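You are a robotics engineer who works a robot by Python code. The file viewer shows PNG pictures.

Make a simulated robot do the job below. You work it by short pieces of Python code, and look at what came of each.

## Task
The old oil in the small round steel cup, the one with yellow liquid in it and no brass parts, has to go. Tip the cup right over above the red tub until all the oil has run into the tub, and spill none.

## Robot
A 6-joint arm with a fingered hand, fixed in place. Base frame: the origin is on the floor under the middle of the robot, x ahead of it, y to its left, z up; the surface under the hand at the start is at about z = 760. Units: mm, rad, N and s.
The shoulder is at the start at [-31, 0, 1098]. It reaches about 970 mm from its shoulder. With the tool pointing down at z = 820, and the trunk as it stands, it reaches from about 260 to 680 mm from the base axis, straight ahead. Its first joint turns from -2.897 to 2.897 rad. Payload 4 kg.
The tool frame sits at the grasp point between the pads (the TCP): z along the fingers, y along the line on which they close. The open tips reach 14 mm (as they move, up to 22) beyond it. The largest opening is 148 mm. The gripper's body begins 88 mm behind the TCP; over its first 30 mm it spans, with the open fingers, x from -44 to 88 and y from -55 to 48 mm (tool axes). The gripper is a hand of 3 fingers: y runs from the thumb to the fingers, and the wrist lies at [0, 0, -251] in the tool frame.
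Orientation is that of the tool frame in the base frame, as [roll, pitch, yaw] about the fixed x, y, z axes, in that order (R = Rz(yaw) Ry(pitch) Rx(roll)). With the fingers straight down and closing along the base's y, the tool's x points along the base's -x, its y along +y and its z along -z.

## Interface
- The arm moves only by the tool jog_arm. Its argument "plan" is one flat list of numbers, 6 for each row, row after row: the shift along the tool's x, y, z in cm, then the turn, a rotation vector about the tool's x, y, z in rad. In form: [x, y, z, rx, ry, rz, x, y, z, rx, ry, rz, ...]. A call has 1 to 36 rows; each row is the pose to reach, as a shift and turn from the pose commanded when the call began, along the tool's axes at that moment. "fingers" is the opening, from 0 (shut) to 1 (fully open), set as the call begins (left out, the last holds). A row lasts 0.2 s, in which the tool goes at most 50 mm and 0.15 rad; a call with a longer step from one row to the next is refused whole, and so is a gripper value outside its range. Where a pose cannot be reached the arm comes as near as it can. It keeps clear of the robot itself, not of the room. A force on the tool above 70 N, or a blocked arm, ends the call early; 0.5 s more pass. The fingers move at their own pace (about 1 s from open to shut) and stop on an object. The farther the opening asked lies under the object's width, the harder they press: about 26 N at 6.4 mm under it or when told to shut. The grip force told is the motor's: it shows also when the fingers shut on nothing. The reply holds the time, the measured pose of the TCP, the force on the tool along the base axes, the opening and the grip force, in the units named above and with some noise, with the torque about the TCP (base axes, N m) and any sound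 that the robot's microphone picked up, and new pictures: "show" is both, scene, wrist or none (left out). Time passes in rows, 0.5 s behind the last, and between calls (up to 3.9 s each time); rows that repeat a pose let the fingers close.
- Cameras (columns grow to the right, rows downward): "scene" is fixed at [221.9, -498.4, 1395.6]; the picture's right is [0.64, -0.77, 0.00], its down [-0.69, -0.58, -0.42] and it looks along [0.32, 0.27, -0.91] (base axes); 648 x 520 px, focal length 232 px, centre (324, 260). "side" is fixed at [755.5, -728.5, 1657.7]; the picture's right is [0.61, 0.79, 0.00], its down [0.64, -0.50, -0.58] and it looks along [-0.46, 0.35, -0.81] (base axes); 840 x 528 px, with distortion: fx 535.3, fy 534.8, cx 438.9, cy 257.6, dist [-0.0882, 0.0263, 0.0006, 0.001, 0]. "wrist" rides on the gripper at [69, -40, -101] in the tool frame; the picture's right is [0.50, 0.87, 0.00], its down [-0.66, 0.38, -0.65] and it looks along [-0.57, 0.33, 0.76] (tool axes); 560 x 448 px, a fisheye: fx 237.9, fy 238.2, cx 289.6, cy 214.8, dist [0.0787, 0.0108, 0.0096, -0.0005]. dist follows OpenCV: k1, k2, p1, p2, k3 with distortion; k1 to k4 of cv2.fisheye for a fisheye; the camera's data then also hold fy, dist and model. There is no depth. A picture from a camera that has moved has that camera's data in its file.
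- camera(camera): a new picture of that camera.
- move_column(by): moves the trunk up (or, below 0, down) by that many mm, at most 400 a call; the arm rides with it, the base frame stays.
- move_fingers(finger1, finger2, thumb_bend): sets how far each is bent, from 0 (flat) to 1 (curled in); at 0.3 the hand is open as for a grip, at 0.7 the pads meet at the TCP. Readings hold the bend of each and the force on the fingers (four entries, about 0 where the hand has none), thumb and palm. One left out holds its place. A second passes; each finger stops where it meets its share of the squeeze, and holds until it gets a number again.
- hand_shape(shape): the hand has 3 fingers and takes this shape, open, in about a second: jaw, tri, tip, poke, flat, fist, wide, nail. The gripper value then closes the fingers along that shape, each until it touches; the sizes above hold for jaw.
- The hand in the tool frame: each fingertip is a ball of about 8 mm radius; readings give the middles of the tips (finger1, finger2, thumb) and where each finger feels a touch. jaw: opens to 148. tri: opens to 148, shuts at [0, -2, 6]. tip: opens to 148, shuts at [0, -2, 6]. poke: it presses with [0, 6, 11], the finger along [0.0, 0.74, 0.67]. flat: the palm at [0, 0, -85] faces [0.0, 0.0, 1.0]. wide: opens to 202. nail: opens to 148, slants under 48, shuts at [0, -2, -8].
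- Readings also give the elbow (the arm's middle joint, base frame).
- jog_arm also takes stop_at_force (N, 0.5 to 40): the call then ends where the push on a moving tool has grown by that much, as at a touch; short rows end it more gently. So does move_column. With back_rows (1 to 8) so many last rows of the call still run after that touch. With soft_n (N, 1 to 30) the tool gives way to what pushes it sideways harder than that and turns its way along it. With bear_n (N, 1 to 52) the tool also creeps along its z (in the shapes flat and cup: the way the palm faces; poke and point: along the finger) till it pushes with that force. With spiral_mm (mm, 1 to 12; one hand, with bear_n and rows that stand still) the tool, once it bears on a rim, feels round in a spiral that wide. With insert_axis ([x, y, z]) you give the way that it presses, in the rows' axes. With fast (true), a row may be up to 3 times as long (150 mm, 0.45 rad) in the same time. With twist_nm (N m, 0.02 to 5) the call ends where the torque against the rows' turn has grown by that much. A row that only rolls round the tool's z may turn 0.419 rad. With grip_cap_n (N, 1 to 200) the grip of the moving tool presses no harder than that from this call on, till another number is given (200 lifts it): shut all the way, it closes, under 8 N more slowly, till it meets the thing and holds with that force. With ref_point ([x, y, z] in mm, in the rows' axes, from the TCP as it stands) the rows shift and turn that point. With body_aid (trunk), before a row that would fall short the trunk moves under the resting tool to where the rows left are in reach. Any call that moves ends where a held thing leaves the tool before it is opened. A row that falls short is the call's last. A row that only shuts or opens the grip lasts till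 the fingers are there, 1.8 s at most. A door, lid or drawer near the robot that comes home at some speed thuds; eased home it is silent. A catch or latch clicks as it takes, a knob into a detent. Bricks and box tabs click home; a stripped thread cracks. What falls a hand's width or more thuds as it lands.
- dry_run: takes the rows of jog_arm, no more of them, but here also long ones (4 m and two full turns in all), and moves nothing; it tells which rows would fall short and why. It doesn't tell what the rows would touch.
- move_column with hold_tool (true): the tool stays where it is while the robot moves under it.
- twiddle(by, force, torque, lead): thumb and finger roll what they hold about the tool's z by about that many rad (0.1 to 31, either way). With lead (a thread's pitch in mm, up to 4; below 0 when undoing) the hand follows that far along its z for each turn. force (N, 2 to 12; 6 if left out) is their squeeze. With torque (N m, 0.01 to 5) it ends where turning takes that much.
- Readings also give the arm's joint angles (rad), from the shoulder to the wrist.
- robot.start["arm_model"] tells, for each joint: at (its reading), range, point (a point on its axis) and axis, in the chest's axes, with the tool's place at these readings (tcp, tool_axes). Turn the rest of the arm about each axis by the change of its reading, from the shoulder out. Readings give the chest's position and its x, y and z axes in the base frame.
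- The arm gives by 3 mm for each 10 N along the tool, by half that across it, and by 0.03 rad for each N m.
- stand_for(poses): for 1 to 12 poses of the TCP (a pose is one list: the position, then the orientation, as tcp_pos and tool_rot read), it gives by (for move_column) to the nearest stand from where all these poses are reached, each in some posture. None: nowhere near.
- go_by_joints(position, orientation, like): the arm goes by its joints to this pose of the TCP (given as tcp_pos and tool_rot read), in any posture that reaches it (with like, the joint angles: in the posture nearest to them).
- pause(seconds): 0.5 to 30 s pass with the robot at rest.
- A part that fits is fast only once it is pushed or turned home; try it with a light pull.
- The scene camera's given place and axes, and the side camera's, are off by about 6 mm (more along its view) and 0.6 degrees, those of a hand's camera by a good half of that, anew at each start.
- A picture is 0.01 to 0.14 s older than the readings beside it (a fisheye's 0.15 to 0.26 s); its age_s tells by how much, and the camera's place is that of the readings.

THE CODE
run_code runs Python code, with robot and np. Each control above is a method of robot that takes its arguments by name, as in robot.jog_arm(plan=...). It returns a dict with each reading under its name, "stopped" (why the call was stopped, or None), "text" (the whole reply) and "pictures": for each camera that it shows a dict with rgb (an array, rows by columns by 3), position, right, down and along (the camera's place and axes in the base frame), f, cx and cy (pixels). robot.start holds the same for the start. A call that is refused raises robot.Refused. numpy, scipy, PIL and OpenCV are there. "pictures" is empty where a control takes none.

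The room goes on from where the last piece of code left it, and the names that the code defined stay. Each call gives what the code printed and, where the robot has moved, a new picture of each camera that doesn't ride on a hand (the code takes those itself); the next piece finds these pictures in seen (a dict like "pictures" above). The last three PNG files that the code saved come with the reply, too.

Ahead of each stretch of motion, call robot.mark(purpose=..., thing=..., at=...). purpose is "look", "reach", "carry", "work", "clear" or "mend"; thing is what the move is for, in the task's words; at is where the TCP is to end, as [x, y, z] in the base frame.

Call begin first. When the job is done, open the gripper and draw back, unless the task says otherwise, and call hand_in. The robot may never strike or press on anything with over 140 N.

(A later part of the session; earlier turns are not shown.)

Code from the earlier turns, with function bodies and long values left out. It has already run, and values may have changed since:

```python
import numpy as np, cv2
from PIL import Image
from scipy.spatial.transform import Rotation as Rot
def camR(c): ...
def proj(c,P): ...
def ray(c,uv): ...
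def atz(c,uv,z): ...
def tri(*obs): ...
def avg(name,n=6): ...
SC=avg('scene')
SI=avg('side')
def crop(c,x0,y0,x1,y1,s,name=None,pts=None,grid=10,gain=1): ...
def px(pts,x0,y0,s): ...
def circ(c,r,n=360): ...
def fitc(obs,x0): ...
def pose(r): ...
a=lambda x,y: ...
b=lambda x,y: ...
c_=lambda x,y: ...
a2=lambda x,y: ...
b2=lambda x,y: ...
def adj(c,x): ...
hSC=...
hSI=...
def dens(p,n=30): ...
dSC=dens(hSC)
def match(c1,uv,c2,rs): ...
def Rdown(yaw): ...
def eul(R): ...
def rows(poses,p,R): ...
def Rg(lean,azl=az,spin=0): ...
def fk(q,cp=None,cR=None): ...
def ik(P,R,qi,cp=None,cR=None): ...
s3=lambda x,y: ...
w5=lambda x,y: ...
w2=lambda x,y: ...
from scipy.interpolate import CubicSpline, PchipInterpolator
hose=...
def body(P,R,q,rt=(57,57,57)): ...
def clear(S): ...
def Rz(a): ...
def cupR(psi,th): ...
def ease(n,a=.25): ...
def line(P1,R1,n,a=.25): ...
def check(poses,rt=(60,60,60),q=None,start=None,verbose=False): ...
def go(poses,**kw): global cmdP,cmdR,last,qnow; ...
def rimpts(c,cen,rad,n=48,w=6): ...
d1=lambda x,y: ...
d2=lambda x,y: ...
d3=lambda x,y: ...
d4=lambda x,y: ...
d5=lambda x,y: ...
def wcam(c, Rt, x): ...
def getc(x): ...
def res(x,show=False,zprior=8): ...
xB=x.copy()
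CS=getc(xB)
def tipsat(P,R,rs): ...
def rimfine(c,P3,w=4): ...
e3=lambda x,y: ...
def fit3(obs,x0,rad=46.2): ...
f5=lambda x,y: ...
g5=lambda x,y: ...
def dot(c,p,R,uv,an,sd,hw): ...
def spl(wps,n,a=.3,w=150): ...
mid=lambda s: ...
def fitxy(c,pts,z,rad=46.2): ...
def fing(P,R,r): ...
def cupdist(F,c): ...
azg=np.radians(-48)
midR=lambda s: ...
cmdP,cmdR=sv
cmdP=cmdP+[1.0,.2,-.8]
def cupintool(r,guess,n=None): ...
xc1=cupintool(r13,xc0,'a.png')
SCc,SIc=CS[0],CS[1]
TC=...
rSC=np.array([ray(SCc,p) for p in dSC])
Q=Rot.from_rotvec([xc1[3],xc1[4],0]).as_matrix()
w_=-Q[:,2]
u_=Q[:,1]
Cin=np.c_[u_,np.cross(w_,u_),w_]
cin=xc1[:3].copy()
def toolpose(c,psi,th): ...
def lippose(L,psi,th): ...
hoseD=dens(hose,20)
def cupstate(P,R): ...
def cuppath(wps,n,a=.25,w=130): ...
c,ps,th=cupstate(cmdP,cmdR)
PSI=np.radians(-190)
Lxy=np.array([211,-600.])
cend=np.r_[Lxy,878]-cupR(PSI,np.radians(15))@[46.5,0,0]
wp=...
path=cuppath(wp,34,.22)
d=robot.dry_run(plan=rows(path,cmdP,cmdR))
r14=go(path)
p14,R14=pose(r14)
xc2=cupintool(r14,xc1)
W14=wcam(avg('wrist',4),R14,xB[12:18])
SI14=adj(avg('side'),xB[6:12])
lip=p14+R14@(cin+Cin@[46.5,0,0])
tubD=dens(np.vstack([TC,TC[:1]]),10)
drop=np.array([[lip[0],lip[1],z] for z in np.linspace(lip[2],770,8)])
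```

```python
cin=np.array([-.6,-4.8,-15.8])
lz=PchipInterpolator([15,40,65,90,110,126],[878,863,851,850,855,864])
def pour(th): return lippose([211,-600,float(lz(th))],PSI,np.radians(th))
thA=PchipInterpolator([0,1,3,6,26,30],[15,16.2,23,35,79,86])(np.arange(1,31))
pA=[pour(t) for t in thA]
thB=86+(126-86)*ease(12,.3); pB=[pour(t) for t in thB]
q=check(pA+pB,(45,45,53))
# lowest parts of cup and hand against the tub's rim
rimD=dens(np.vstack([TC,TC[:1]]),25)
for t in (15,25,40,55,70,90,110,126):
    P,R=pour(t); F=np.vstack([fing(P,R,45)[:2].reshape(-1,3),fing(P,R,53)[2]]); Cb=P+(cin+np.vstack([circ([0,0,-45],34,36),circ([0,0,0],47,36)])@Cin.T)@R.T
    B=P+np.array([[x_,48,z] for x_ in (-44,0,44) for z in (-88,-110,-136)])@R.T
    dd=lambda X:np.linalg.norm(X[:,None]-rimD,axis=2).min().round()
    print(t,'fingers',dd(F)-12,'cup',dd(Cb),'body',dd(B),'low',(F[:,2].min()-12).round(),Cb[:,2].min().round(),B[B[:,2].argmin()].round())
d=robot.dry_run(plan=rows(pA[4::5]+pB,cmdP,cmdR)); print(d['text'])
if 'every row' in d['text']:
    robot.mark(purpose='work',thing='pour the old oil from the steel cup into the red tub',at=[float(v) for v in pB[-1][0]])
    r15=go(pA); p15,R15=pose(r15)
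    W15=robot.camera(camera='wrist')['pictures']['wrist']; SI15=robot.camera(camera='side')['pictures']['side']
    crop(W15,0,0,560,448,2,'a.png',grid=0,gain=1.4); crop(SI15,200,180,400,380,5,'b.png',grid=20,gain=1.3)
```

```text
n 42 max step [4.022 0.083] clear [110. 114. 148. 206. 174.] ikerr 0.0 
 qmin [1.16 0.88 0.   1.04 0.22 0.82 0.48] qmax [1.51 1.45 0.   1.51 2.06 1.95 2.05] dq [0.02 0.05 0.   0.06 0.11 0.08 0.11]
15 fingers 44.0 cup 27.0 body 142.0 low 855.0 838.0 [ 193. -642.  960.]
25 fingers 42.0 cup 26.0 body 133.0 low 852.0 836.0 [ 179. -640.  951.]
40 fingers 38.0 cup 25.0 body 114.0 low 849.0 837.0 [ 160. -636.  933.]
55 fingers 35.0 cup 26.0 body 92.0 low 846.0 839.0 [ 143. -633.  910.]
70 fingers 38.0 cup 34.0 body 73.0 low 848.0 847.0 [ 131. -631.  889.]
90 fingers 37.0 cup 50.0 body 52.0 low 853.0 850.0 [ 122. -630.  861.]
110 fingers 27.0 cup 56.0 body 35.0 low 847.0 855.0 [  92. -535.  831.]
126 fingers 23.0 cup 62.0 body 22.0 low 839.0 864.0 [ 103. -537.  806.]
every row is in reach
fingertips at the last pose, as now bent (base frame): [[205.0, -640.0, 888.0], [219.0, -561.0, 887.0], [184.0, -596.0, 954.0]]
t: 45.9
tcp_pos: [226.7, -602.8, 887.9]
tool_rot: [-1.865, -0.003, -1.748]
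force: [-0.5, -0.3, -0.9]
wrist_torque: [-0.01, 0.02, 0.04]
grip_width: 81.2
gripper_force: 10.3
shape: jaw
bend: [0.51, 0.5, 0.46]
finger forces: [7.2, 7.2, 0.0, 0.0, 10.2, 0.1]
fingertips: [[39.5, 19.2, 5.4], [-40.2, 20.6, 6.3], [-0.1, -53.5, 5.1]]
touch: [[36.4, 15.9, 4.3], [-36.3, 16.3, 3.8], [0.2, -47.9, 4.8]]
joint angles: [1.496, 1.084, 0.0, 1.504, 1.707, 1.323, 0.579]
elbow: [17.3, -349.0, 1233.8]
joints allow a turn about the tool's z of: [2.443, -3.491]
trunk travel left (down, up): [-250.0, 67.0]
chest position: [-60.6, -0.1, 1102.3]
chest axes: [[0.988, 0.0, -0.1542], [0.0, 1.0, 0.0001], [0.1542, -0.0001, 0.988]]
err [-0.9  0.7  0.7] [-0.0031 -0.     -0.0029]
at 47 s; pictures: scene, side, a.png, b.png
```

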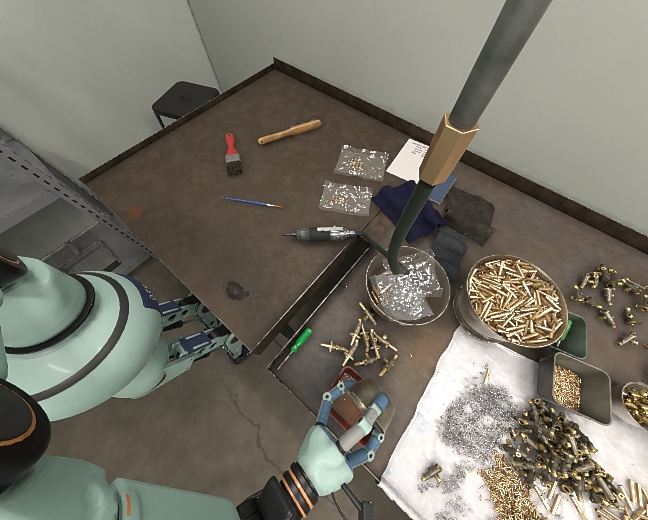

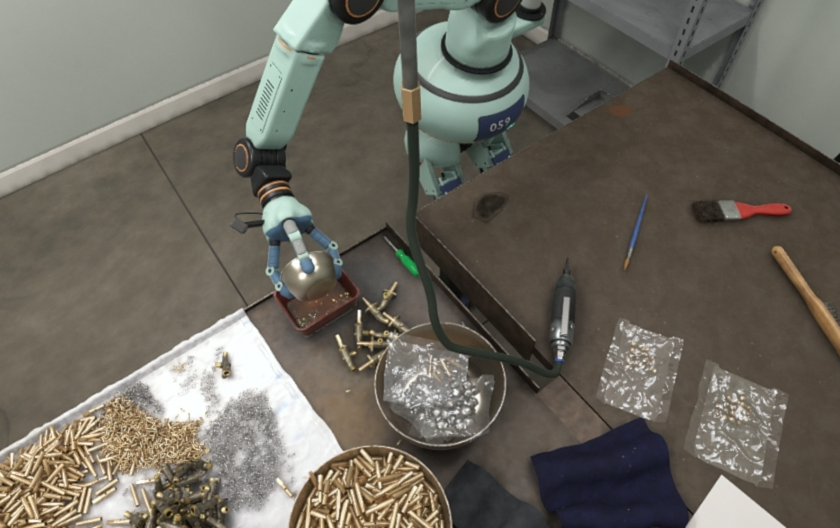

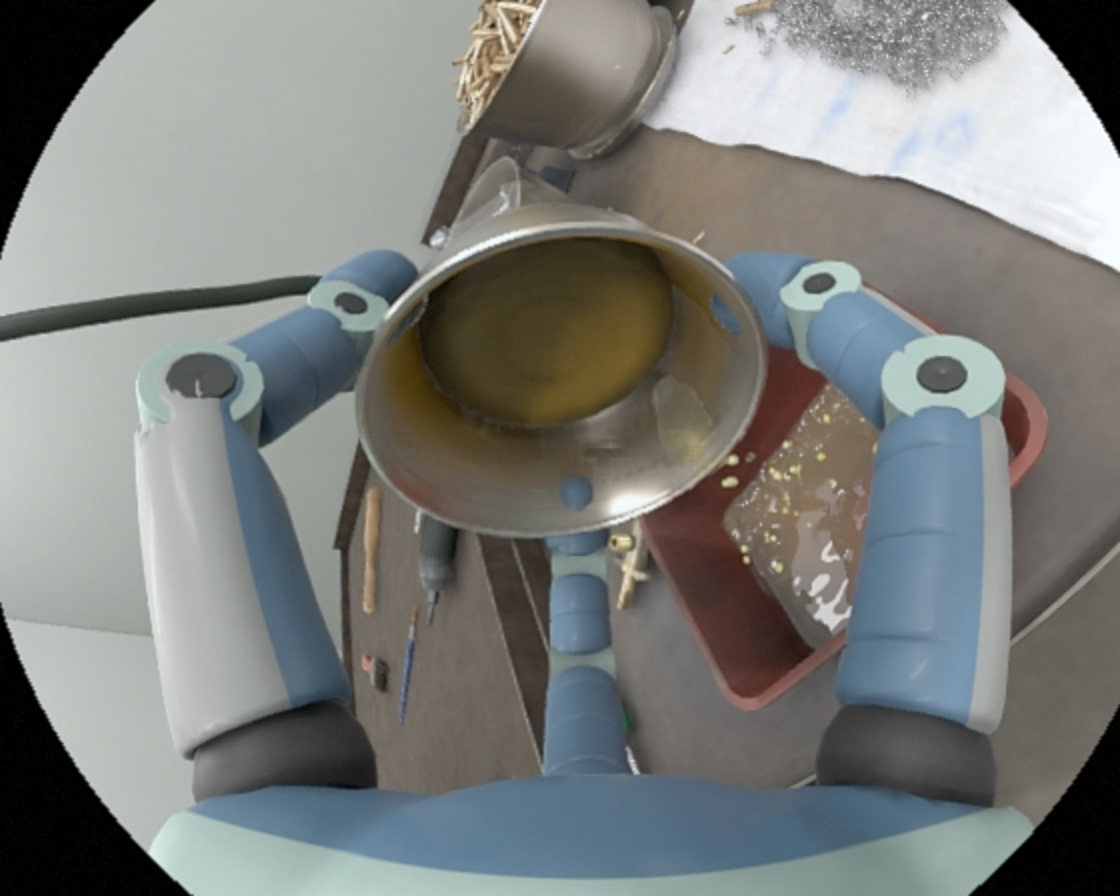

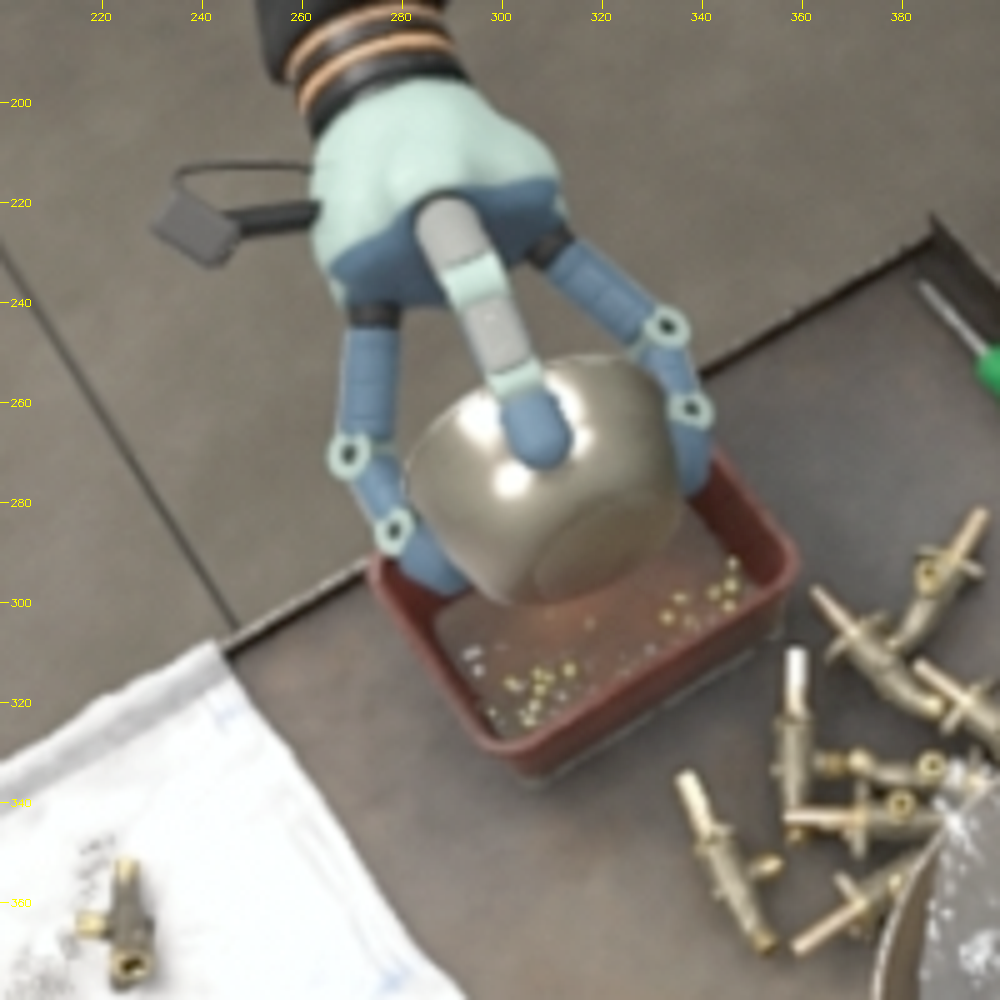

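```python
r16=go(pB)
W16=robot.camera(camera='wrist')['pictures']['wrist']
r17=robot.pause(seconds=3); print(r17['text'])
W17=avg('wrist',3); SI17=avg('side',3)
crop(W16,150,80,560,400,2,'a.png',grid=0,gain=1.4); crop(W17,150,80,560,400,3,'b.png',grid=0,gain=1.4); crop(SI17,200,180,400,380,5,'c.png',grid=20,gain=1.3)
```

```text
t: 51.7
tcp_pos: [199.7, -598.9, 901.9]
tool_rot: [-1.166, 0.0, -1.742]
force: [0.4, 0.5, -1.0]
wrist_torque: [0.0, 0.02, 0.04]
grip_width: 81.1
gripper_force: 9.5
shape: jaw
bend: [0.51, 0.5, 0.46]
finger forces: [7.0, 7.1, 0.0, 0.1, 10.1, 0.0]
fingertips: [[39.5, 19.2, 5.4], [-40.2, 20.6, 6.3], [-0.1, -53.5, 5.1]]
touch: [[35.9, 16.2, 4.4], [-36.3, 17.2, 3.2], [0.1, -48.1, 4.4]]
joint angles: [1.484, 1.459, 0.0, 1.23, 2.061, 1.957, 0.499]
elbow: [0.0, -373.1, 1097.4]
joints allow a turn about the tool's z of: [2.443, -3.491]
trunk travel left (down, up): [-250.0, 67.0]
chest position: [-60.6, -0.1, 1102.3]
chest axes: [[0.988, 0.0, -0.1542], [0.0, 1.0, 0.0001], [0.1542, -0.0001, 0.988]]
err [-0.4 -0.2 -1.5] [-0.0002 -0.0014  0.0032]
t: 55.7
tcp_pos: [199.8, -598.8, 901.5]
tool_rot: [-1.165, -0.001, -1.743]
force: [0.2, 0.3, -1.1]
mean force: [0.05, 0.09, -0.73]
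wrist_torque: [0.01, 0.06, 0.02]
grip_width: 81.1
gripper_force: 10.3
shape: jaw
bend: [0.51, 0.5, 0.46]
finger forces: [7.1, 7.1, 0.0, 0.0, 10.0, 0.0]
fingertips: [[39.5, 19.2, 5.4], [-40.2, 20.6, 6.3], [-0.1, -53.5, 5.1]]
touch: [[35.8, 15.6, 4.3], [-36.4, 17.7, 4.1], [-0.1, -49.0, 5.5]]
joint angles: [1.484, 1.459, 0.0, 1.232, 2.061, 1.957, 0.499]
elbow: [0.0, -373.1, 1097.4]
trunk travel left (down, up): [-250.0, 67.0]
chest position: [-60.6, -0.0, 1102.3]
chest axes: [[0.988, 0.0, -0.1542], [0.0, 1.0, 0.0], [0.1542, 0.0, 0.988]]
at 56 s; pictures: scene, side, a.png, b.png, c.png
```

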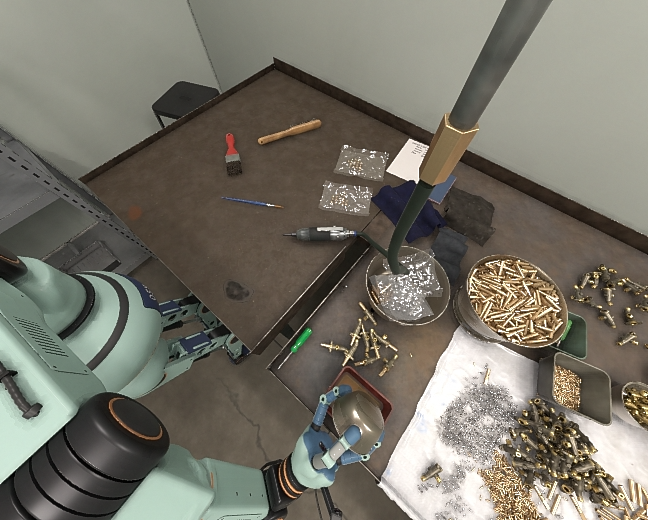

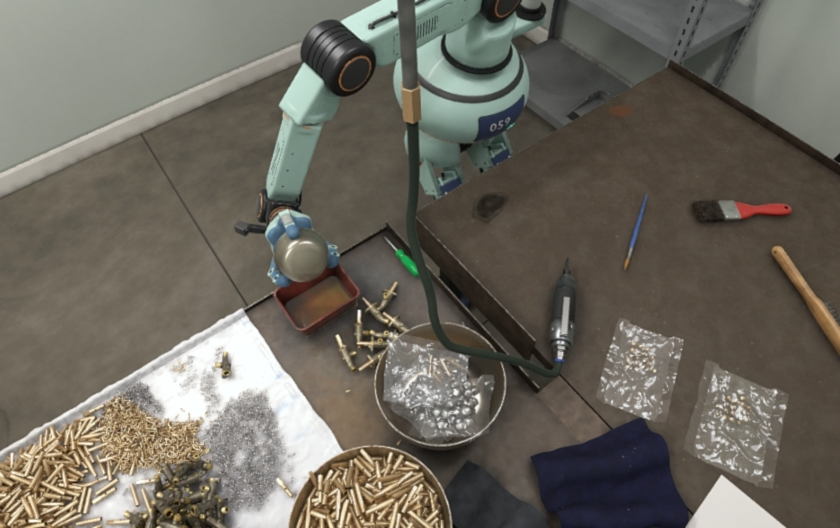

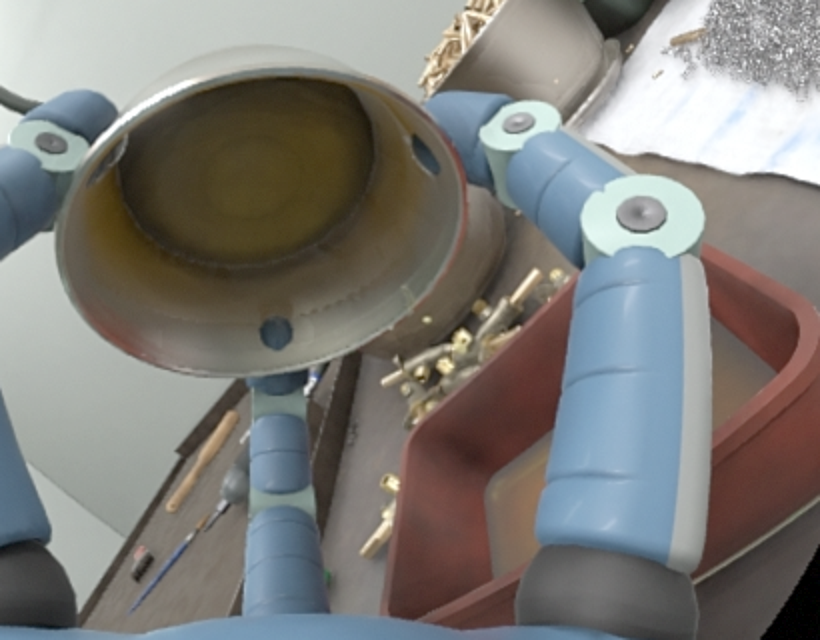

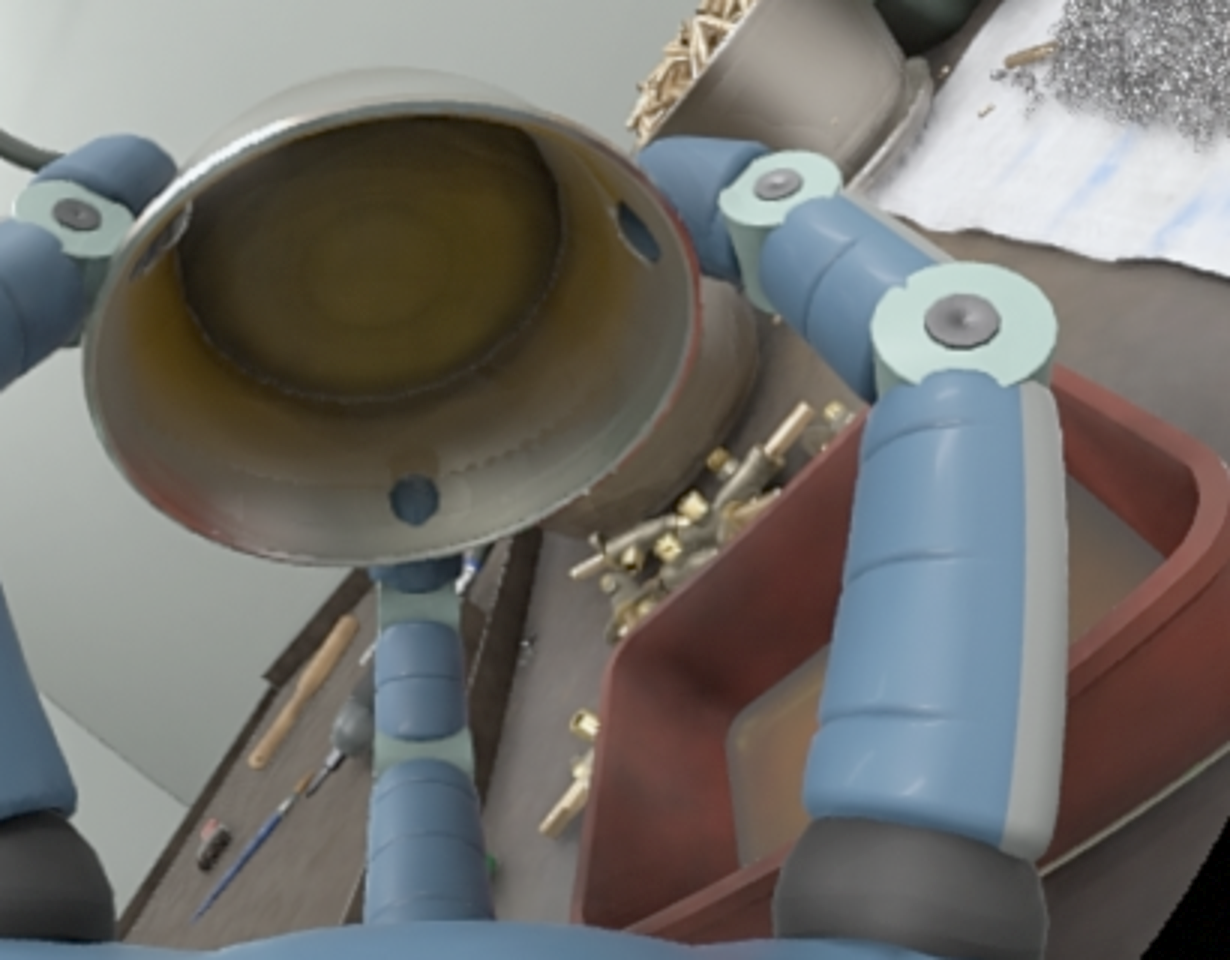

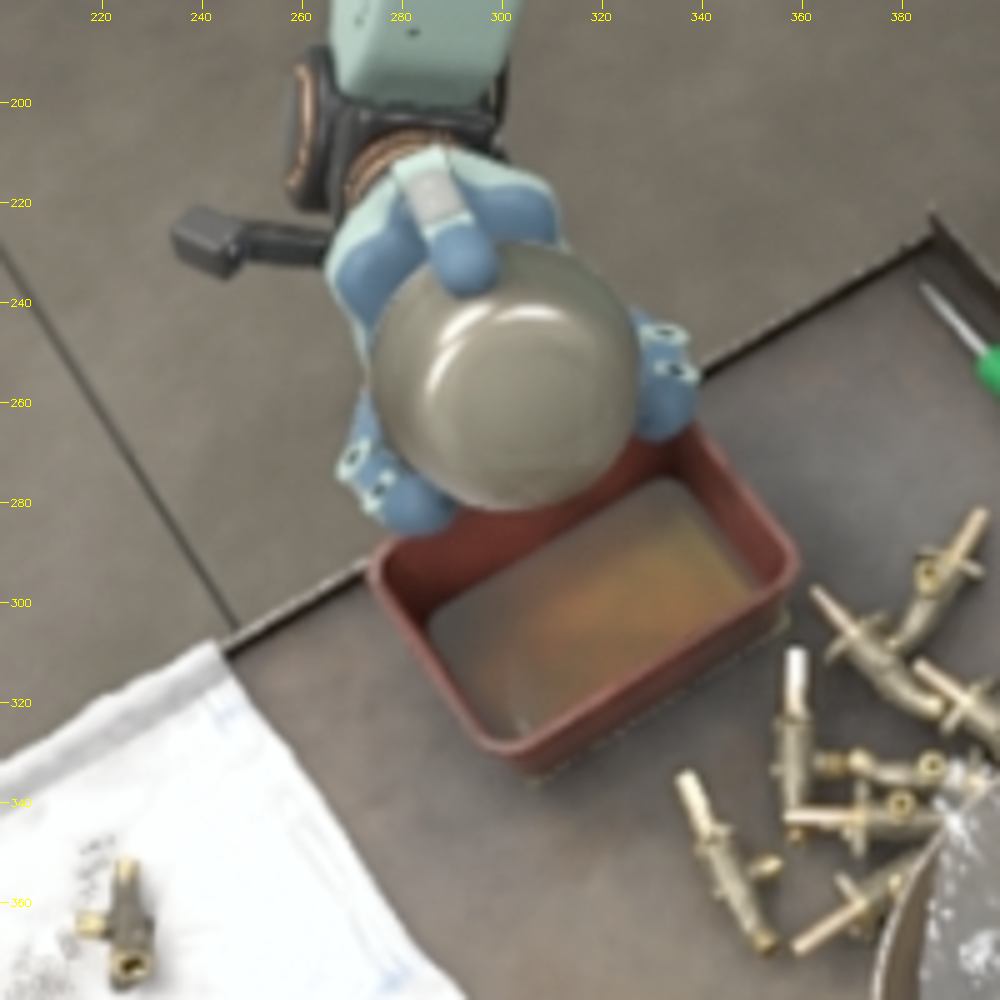

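```python
pU=[pour(t) for t in 126+(15-126)*ease(18,.25)]; check(pU,(45,45,53))
robot.mark(purpose='work',thing='turn the emptied steel cup back upright over the red tub',at=[float(v) for v in pU[-1][0]])
r18=go(pU); p18,R18=pose(r18)
xc3=cupintool(r18,xc2)
W18=avg('wrist',4); crop(W18,130,40,500,330,3,'a.png',grid=0,gain=1.3); crop(W14,130,40,500,330,3,'b.png',grid=0,gain=1.3)
```

```text
n 18 max step [6.653 0.144] clear [106. 111. 146. 205. 173.] ikerr 0.0 
 qmin [1.16 0.88 0.   1.02 0.2  0.83 0.48] qmax [1.51 1.45 0.   1.51 2.06 1.95 2.07] dq [0.05 0.08 0.   0.09 0.24 0.14 0.24]
t: 59.7
tcp_pos: [250.9, -607.9, 872.6]
tool_rot: [-3.101, -0.005, -1.748]
force: [-0.3, -0.6, -0.2]
wrist_torque: [0.0, 0.01, -0.01]
grip_width: 81.0
gripper_force: 10.0
shape: jaw
bend: [0.51, 0.5, 0.46]
finger forces: [7.6, 7.2, 0.1, 0.0, 10.7, 0.0]
fingertips: [[39.5, 19.2, 5.4], [-39.8, 19.1, 6.7], [-0.1, -53.5, 5.1]]
touch: [[35.7, 15.6, 4.3], [-36.1, 15.9, 4.5], [0.4, -48.0, 5.1]]
joint angles: [1.159, 0.974, 0.0, 1.035, 0.199, 1.052, 2.068]
elbow: [131.0, -305.0, 1255.4]
joints allow a turn about the tool's z of: [0.873, -5.061]
trunk travel left (down, up): [-250.0, 67.0]
chest position: [-60.6, -0.1, 1102.3]
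chest axes: [[0.988, 0.0, -0.1542], [0.0, 1.0, 0.0001], [0.1542, -0.0001, 0.988]]
err [-0.1 -0.2 -1.5] [-0.0058 -0.0028 -0.0027]
cup in tool [ -1.186  -4.957 -16.352   0.207   0.007] n 39 med 0.07 axis in base [-0.239  0.055  0.969] centre [ 255.3 -607.4  889.1]
at 60 s; pictures: scene, side, a.png, b.png
```

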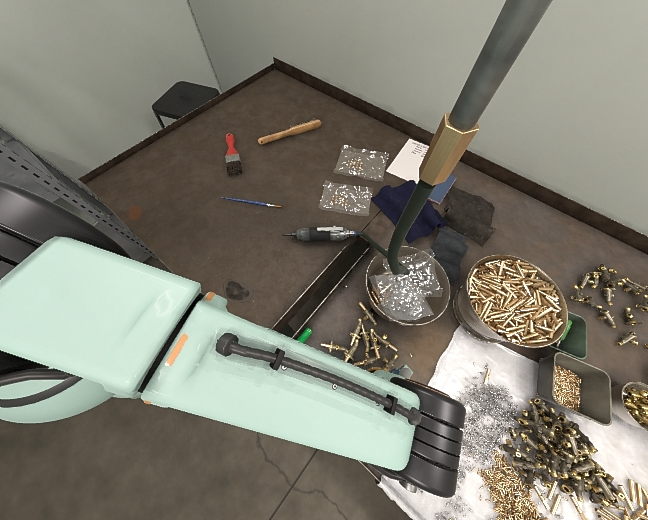

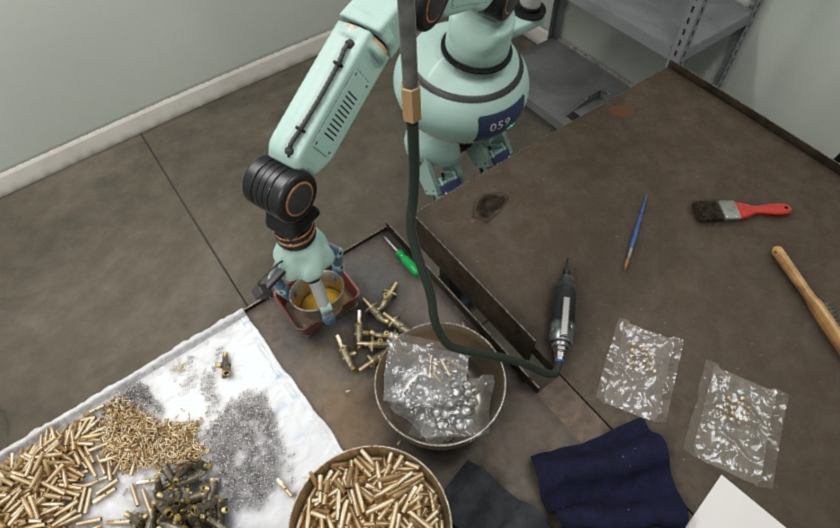

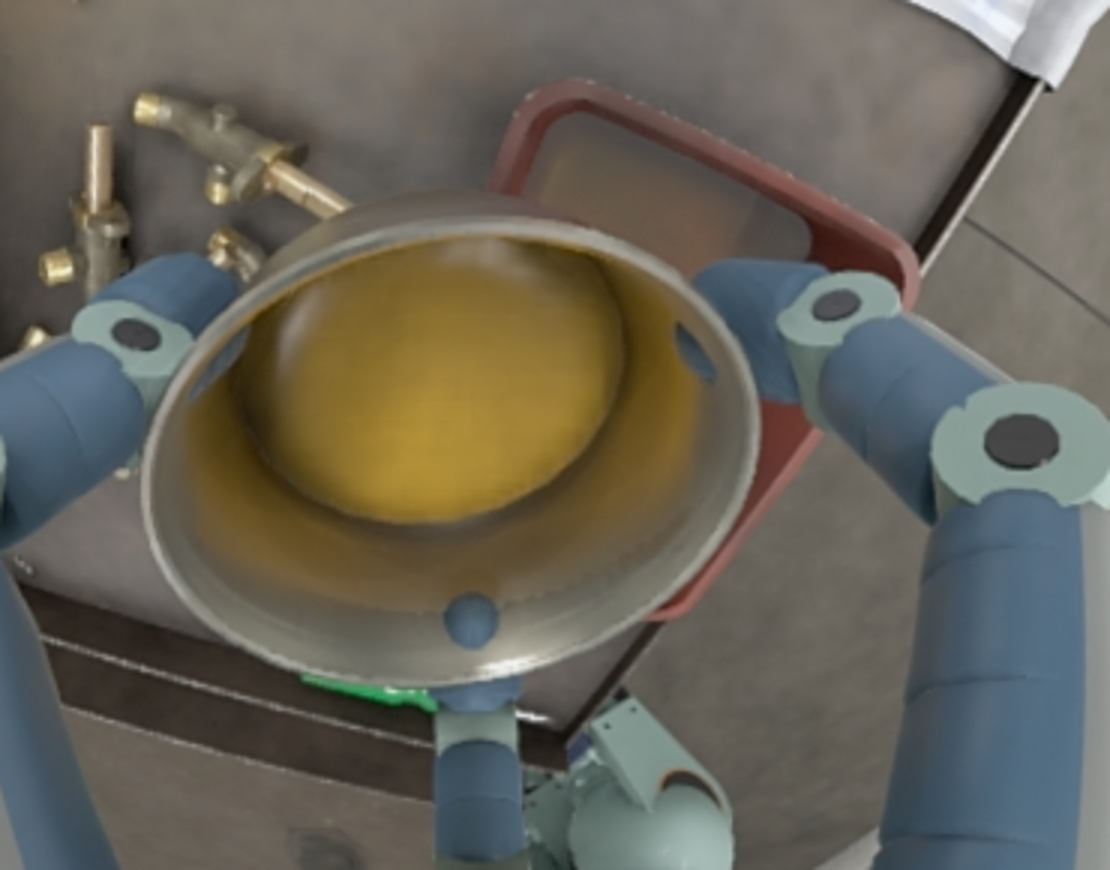

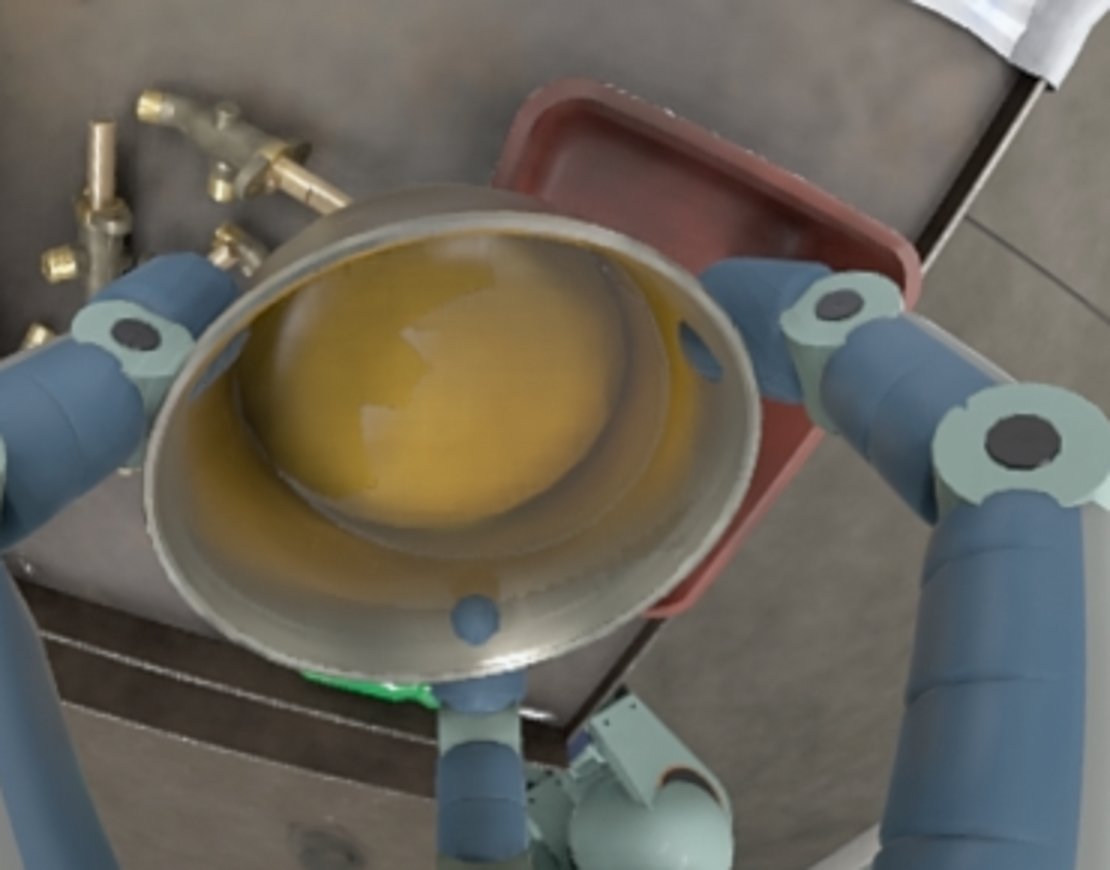

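```python
Rset=Rg(np.radians(14.8),azg); Pset=np.array([650.,-369.,796.])
Pup=Pset+[0,0,20]
c0,ps0,th0=cupstate(cmdP,cmdR); c1,ps1,th1=cupstate(Pup,Rset); ps0=np.degrees(ps0)-360; print(c0,ps0,np.degrees(th0),c1,np.degrees([ps1,th1]))
wp=[(c0,ps0,np.degrees(th0)),((212,-572,893),-177,5),((185,-480,896),-148,0),((222,-365,897),-112,0),((335,-282,897),-82,0),((475,-275,898),-62,0),((585,-320,895),-52,-1),((636,-355,868),-48.5,-1.7),(c1,np.degrees(ps1),np.degrees(th1))]
path=cuppath(wp,34,.2); check(path,(45,45,53))
for P,R in path[-12:]:
    Cb=P+(cin+np.vstack([circ([0,0,-45],34,36),circ([0,0,-22],42,36),circ([0,0,0],47,36)])@Cin.T)@R.T
    gr=dens(np.array([(555,-305,787.),(450,-185,787.)]),20)
    print(P.round(),'hose',(np.linalg.norm(Cb[:,None]-hoseD,axis=2).min()-7).round(),'grinder',(np.linalg.norm(Cb[:,None]-gr,axis=2).min()-30).round(),'bag',np.linalg.norm(Cb-[659,-322,780],axis=1).min().round())
d=robot.dry_run(plan=rows(path+[(Pset-[0,0,4],Rset)],cmdP,cmdR)); print(d['text'])
if 'every row' in d['text']:
    robot.mark(purpose='carry',thing='emptied steel cup, back to its place',at=[float(v) for v in Pset])
    r19=go(path); p19,R19=pose(r19); xc4=cupintool(r19,xc3,'a.png')
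```

```text
[ 255.23318278 -607.79950357  890.0350856 ] -190.0 14.999999999999998 [ 643.74820384 -362.95336288  830.0496699 ] [-47.99880396  -1.91135822]
n 34 max step [34.087  0.145] clear [ 85.  80.  68. 122.  18.] ikerr 0.0 
 qmin [ 0.45  0.37  0.    0.52 -0.22  0.38  0.4 ] qmax [1.16 1.24 0.   2.16 0.2  1.07 2.07] dq [0.06 0.12 0.   0.2  0.07 0.09 0.1 ]
[ 468. -280.  883.] hose 61.0 grinder 37.0 bag 182.0
[ 498. -286.  884.] hose 60.0 grinder 37.0 bag 156.0
[ 527. -295.  885.] hose 61.0 grinder 37.0 bag 130.0
[ 556. -308.  884.] hose 56.0 grinder 36.0 bag 106.0
[ 585. -323.  882.] hose 43.0 grinder 33.0 bag 85.0
[ 613. -341.  875.] hose 36.0 grinder 33.0 bag 68.0
[ 635. -355.  864.] hose 32.0 grinder 40.0 bag 53.0
[ 645. -364.  847.] hose 26.0 grinder 42.0 bag 36.0
[ 648. -367.  831.] hose 23.0 grinder 42.0 bag 22.0
[ 650. -368.  821.] hose 21.0 grinder 39.0 bag 14.0
[ 650. -369.  817.] hose 19.0 grinder 38.0 bag 12.0
[ 650. -369.  816.] hose 18.0 grinder 38.0 bag 11.0
every row is in reach
fingertips at the last pose, as now bent (base frame): [[693.0, -357.0, 791.0], [633.0, -411.0, 791.0], [616.0, -332.0, 773.0]]
t: 66.6
tcp_pos: [650.2, -368.0, 816.6]
tool_rot: [2.883, -0.001, 0.73]
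force: [0.1, 0.2, -0.3]
wrist_torque: [0.0, -0.03, 0.0]
grip_width: 80.9
gripper_force: 9.6
shape: jaw
bend: [0.51, 0.51, 0.46]
finger forces: [7.2, 7.4, 0.0, 0.0, 10.2, 0.0]
fingertips: [[39.4, 18.1, 5.4], [-38.3, 18.9, 5.1], [-0.1, -53.5, 5.1]]
touch: [[36.0, 15.2, 4.2], [-36.2, 15.6, 4.1], [0.1, -47.7, 4.0]]
joint angles: [0.466, 1.236, 0.0, 0.524, -0.033, 1.004, 0.403]
elbow: [305.5, -166.0, 1134.6]
joints allow a turn about the tool's z of: [2.618, -3.316]
trunk travel left (down, up): [-250.0, 67.0]
chest position: [-60.6, -0.1, 1102.3]
chest axes: [[0.988, 0.0, -0.1542], [0.0, 1.0, 0.0001], [0.1542, -0.0001, 0.988]]
err [0.2 1.  0.6] [ 0.0006 -0.0011 -0.003 ]
cup in tool [ -1.156  -4.794 -17.35    0.184   0.005] n 70 med 0.06 axis in base [-0.054  0.052  0.997] centre [ 643.3 -362.   832.1]
at 67 s; pictures: scene, side, a.png
```

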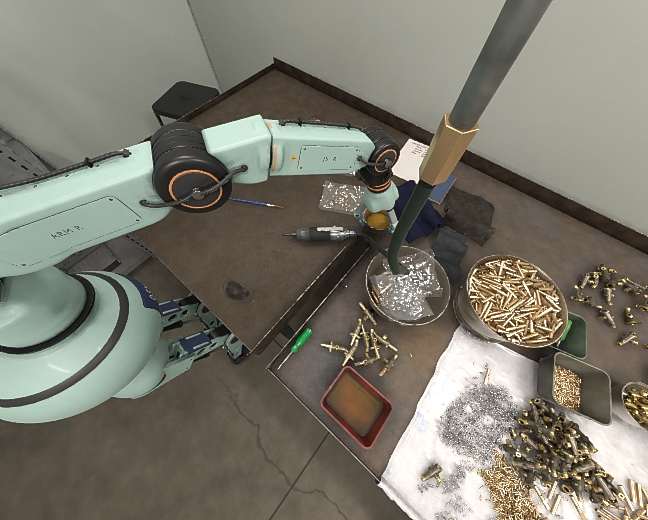

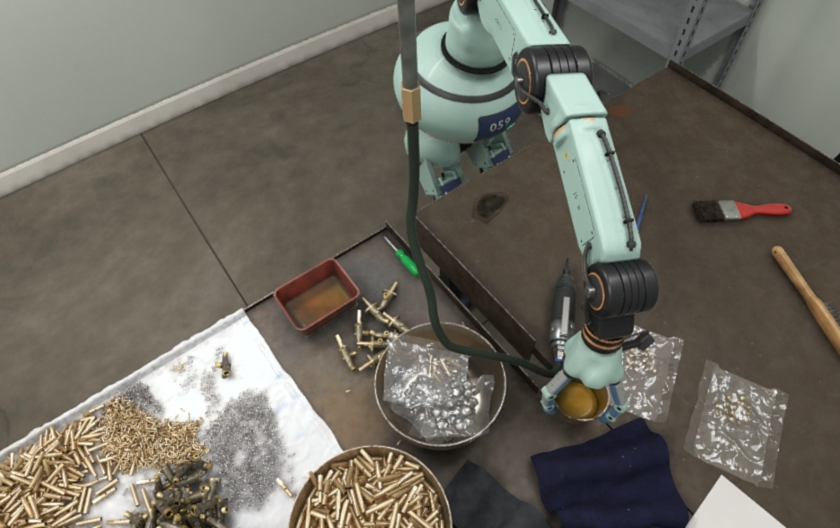

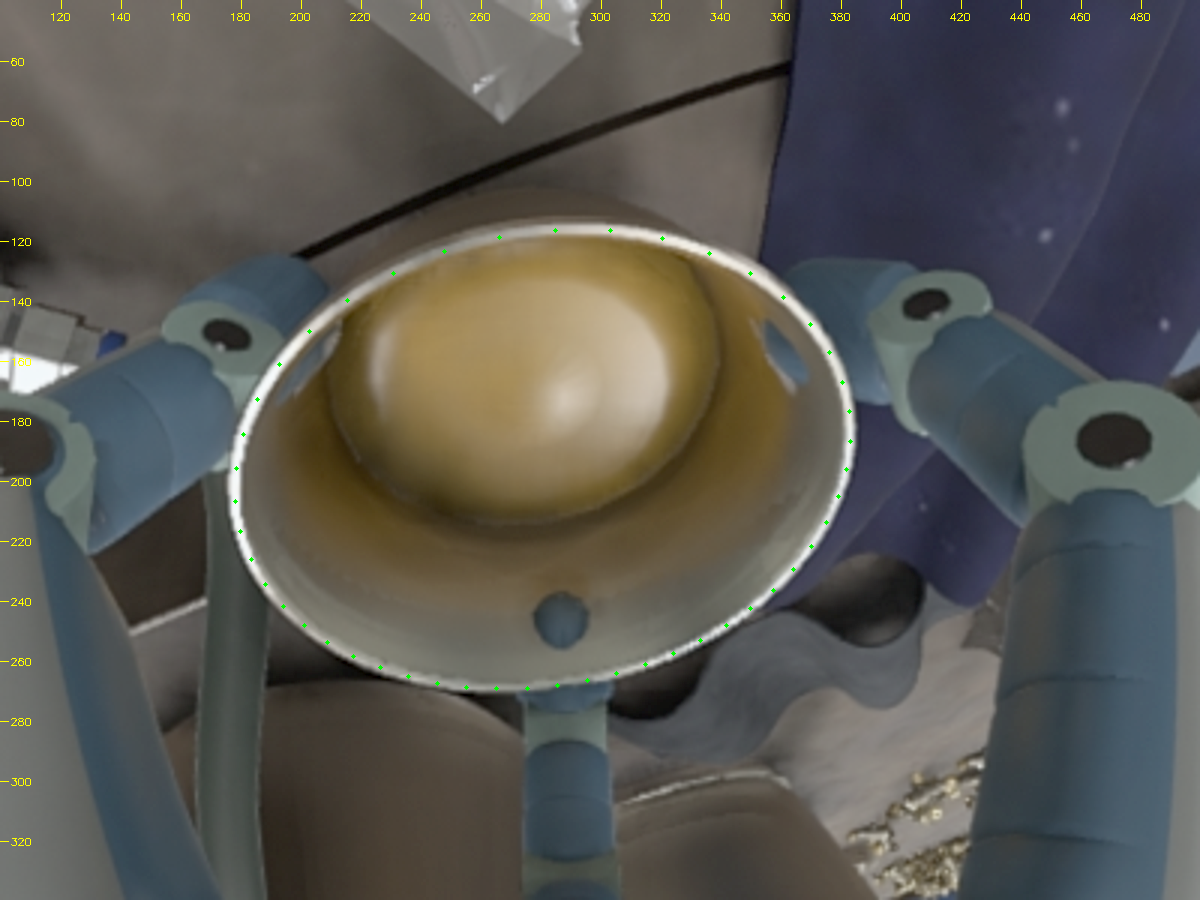

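```python
r20=go(line(cmdP+[0,-.5,-22.5],cmdR,7,.35),stop_at_force=2.5); xc5=cupintool(r20,xc4,'a.png')
```

```text
t: 69.1
tcp_pos: [649.8, -368.2, 796.0]
tool_rot: [2.883, -0.001, 0.73]
force: [-0.3, -0.7, 0.2]
wrist_torque: [0.06, 0.01, -0.01]
grip_width: 80.3
gripper_force: 9.9
shape: jaw
bend: [0.51, 0.51, 0.46]
finger forces: [6.7, 7.5, 0.0, 0.0, 9.9, 0.0]
fingertips: [[38.2, 19.0, 4.6], [-39.8, 18.7, 6.1], [-0.1, -53.5, 5.1]]
touch: [[34.4, 15.7, 4.4], [-35.8, 16.0, 3.9], [-0.6, -48.1, 5.0]]
joint angles: [0.464, 1.278, 0.0, 0.501, -0.035, 0.986, 0.405]
elbow: [306.9, -165.3, 1118.6]
joints allow a turn about the tool's z of: [2.618, -3.316]
trunk travel left (down, up): [-250.0, 67.0]
chest position: [-60.7, -0.0, 1102.2]
chest axes: [[0.9881, 0.0, -0.1541], [0.0, 1.0, 0.0], [0.1541, 0.0, 0.9881]]
stopped in row 7: the force on the tool changed by as much as was asked; the commanded pose now lies on the row's line, as far along as the tool got
err [0. 0. 0.] [0. 0. 0.]
cup in tool [ -1.256  -4.52  -17.47    0.185   0.008] n 64 med 0.07 axis in base [-0.055  0.049  0.997] centre [ 643.  -362.5  811.7]
at 69 s; pictures: scene, side, a.png
```

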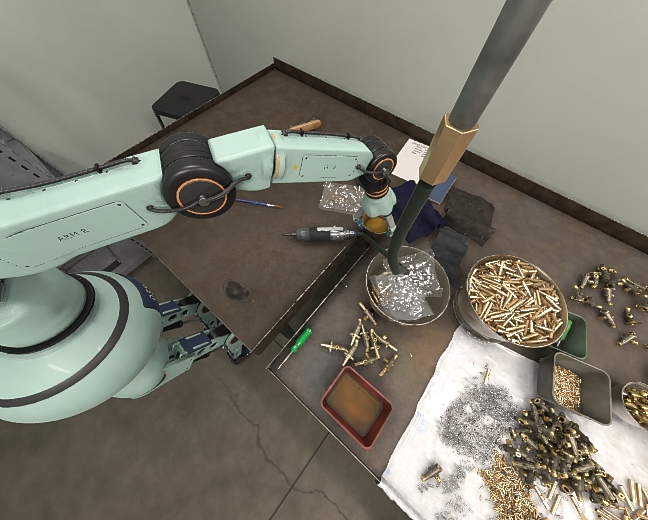

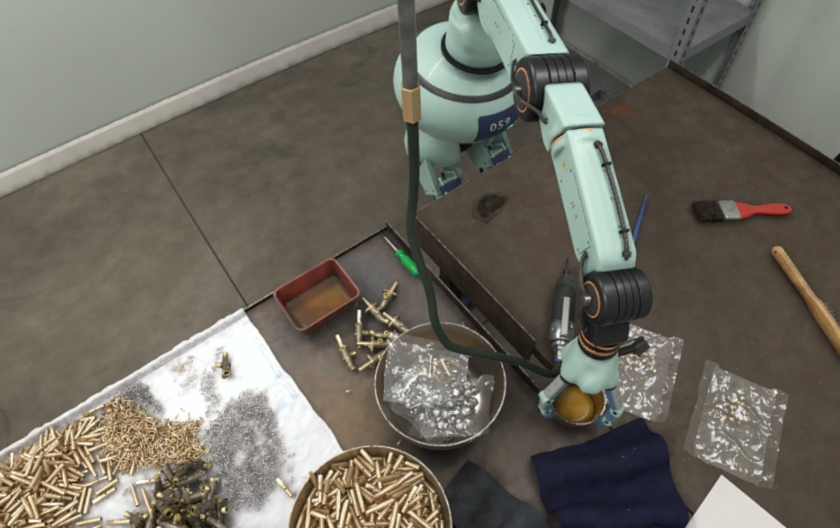

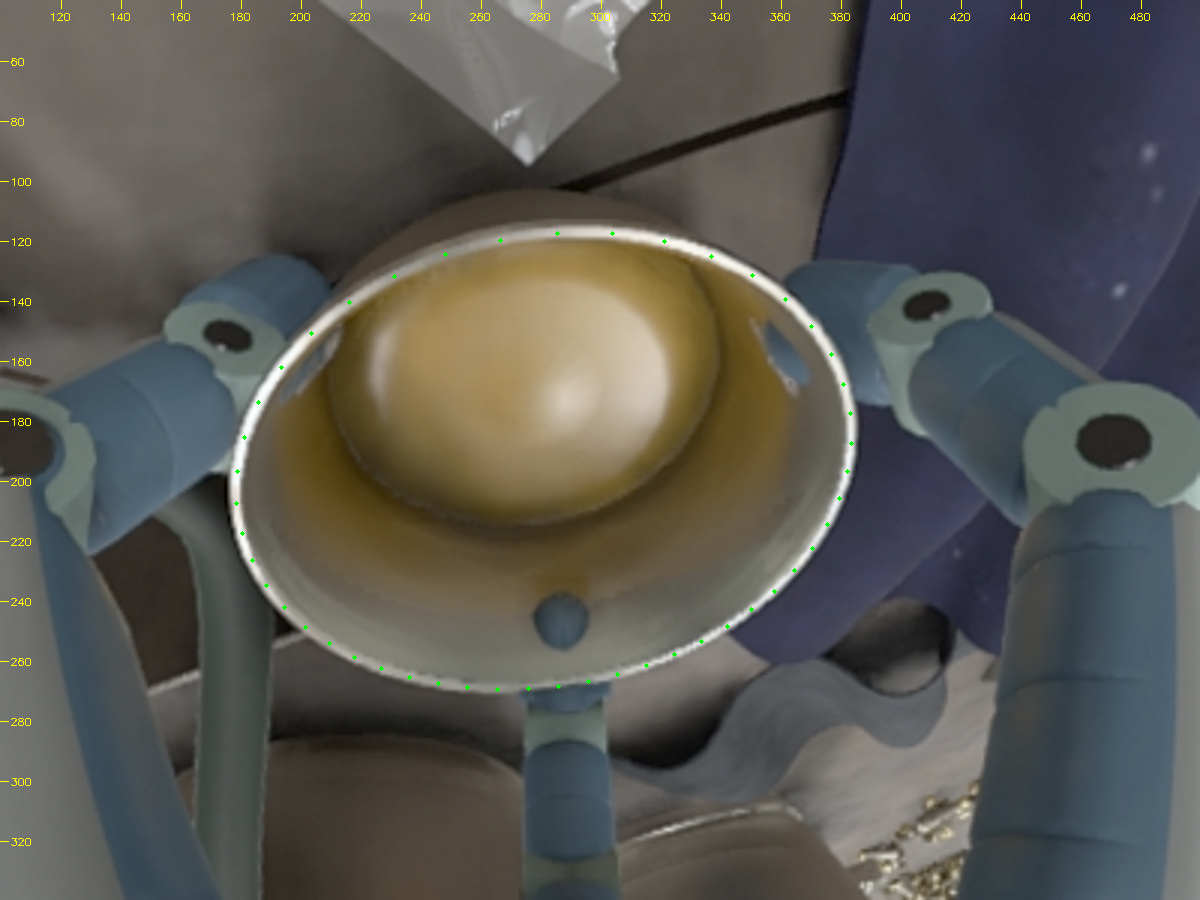

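```python
Pz=cmdP-55*cmdR[:,2]; Pe=np.array([560.,-280.,985.])
path=[(cmdP+[0,0,.3],cmdR.copy())]*3+spl([(cmdP-25*cmdR[:,2],cmdR),(Pz,cmdR),(Pe,cmdR)],12,.45)
check(path,(63,63,63)); cf=np.array([645.3,-365,808.8]); print([cupdist(fing(P,R,63),cf).min().round(1) for P,R in path[:9]])
robot.mark(purpose='clear',thing='emptied steel cup',at=[float(v) for v in Pe])
r21=go(path,fingers=0.76); p21,R21=pose(r21)
avg('wrist',2); W21=wcam(avg('wrist',5),R21,xB[12:18]); SI21=adj(avg('side',8),xB[6:12]); SC21=adj(avg('scene',8),xB[:6])
rs=rimfine(SI21,circ(cf,46.2,40),w=4); rw=rimfine(W21,circ(cf,46.2,60),w=6); print(len(rs),len(rw),fit3([(SI21,rs),(W21,rw)],cf))
Image.fromarray(np.vstack([crop(SI,250,220,840,528,2,None,grid=0,gain=1.2),crop(SI21,250,220,840,528,2,None,grid=0,gain=1.2)])).save('a.png')
Image.fromarray(np.hstack([crop(SC,270,130,520,480,3,None,grid=0,gain=1.2),crop(SC21,270,130,520,480,3,None,grid=0,gain=1.2)])).save('b.png')
Image.fromarray(np.hstack([crop(SI,260,245,380,350,6,None,grid=0,gain=1.4),crop(SI21,260,245,380,350,6,None,grid=0,gain=1.4)])).save('c.png')
```

```text
n 15 max step [34.839  0.   ] clear [158.  70.  54. 114.  13.] ikerr 0.0 
 qmin [ 0.42  0.57  0.    0.5  -0.06  0.84  0.4 ] qmax [ 0.46  1.27  0.    1.35 -0.03  0.99  0.47] dq [0.01 0.1  0.   0.12 0.01 0.02 0.01]
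[np.float64(8.4), np.float64(8.4), np.float64(8.4), np.float64(8.4), np.float64(8.2), np.float64(7.7), np.float64(14.5), np.float64(42.5), np.float64(76.1)]
t: 73.6
tcp_pos: [560.0, -281.3, 983.9]
tool_rot: [2.881, -0.001, 0.73]
force: [0.5, 0.3, -0.7]
wrist_torque: [-0.03, -0.02, -0.01]
grip_width: 112.8
gripper_force: 0.1
shape: jaw
bend: [0.4, 0.4, 0.39]
finger forces: [0.0, 0.0, 0.1, 0.0, 0.0, 0.0]
fingertips: [[56.1, 30.9, 5.7], [-55.2, 31.9, 6.4], [-0.2, -64.2, 5.5]]
joint angles: [0.421, 0.567, 0.0, 1.356, -0.061, 0.841, 0.468]
elbow: [223.3, -96.5, 1356.2]
joints allow a turn about the tool's z of: [2.443, -3.491]
trunk travel left (down, up): [-250.0, 67.0]
chest position: [-60.5, -0.0, 1102.2]
chest axes: [[0.988, 0.0, -0.1542], [0.0, 1.0, 0.0], [0.1542, 0.0, 0.988]]
err [ 0.  -1.3 -1.1] [-0.0015 -0.0013 -0.    ]
40 60 (array([ 644.229, -362.358,  808.724,   -0.005,    0.003]), np.float64(0.22))
at 74 s; pictures: scene, side, a.png, b.png, c.png
```

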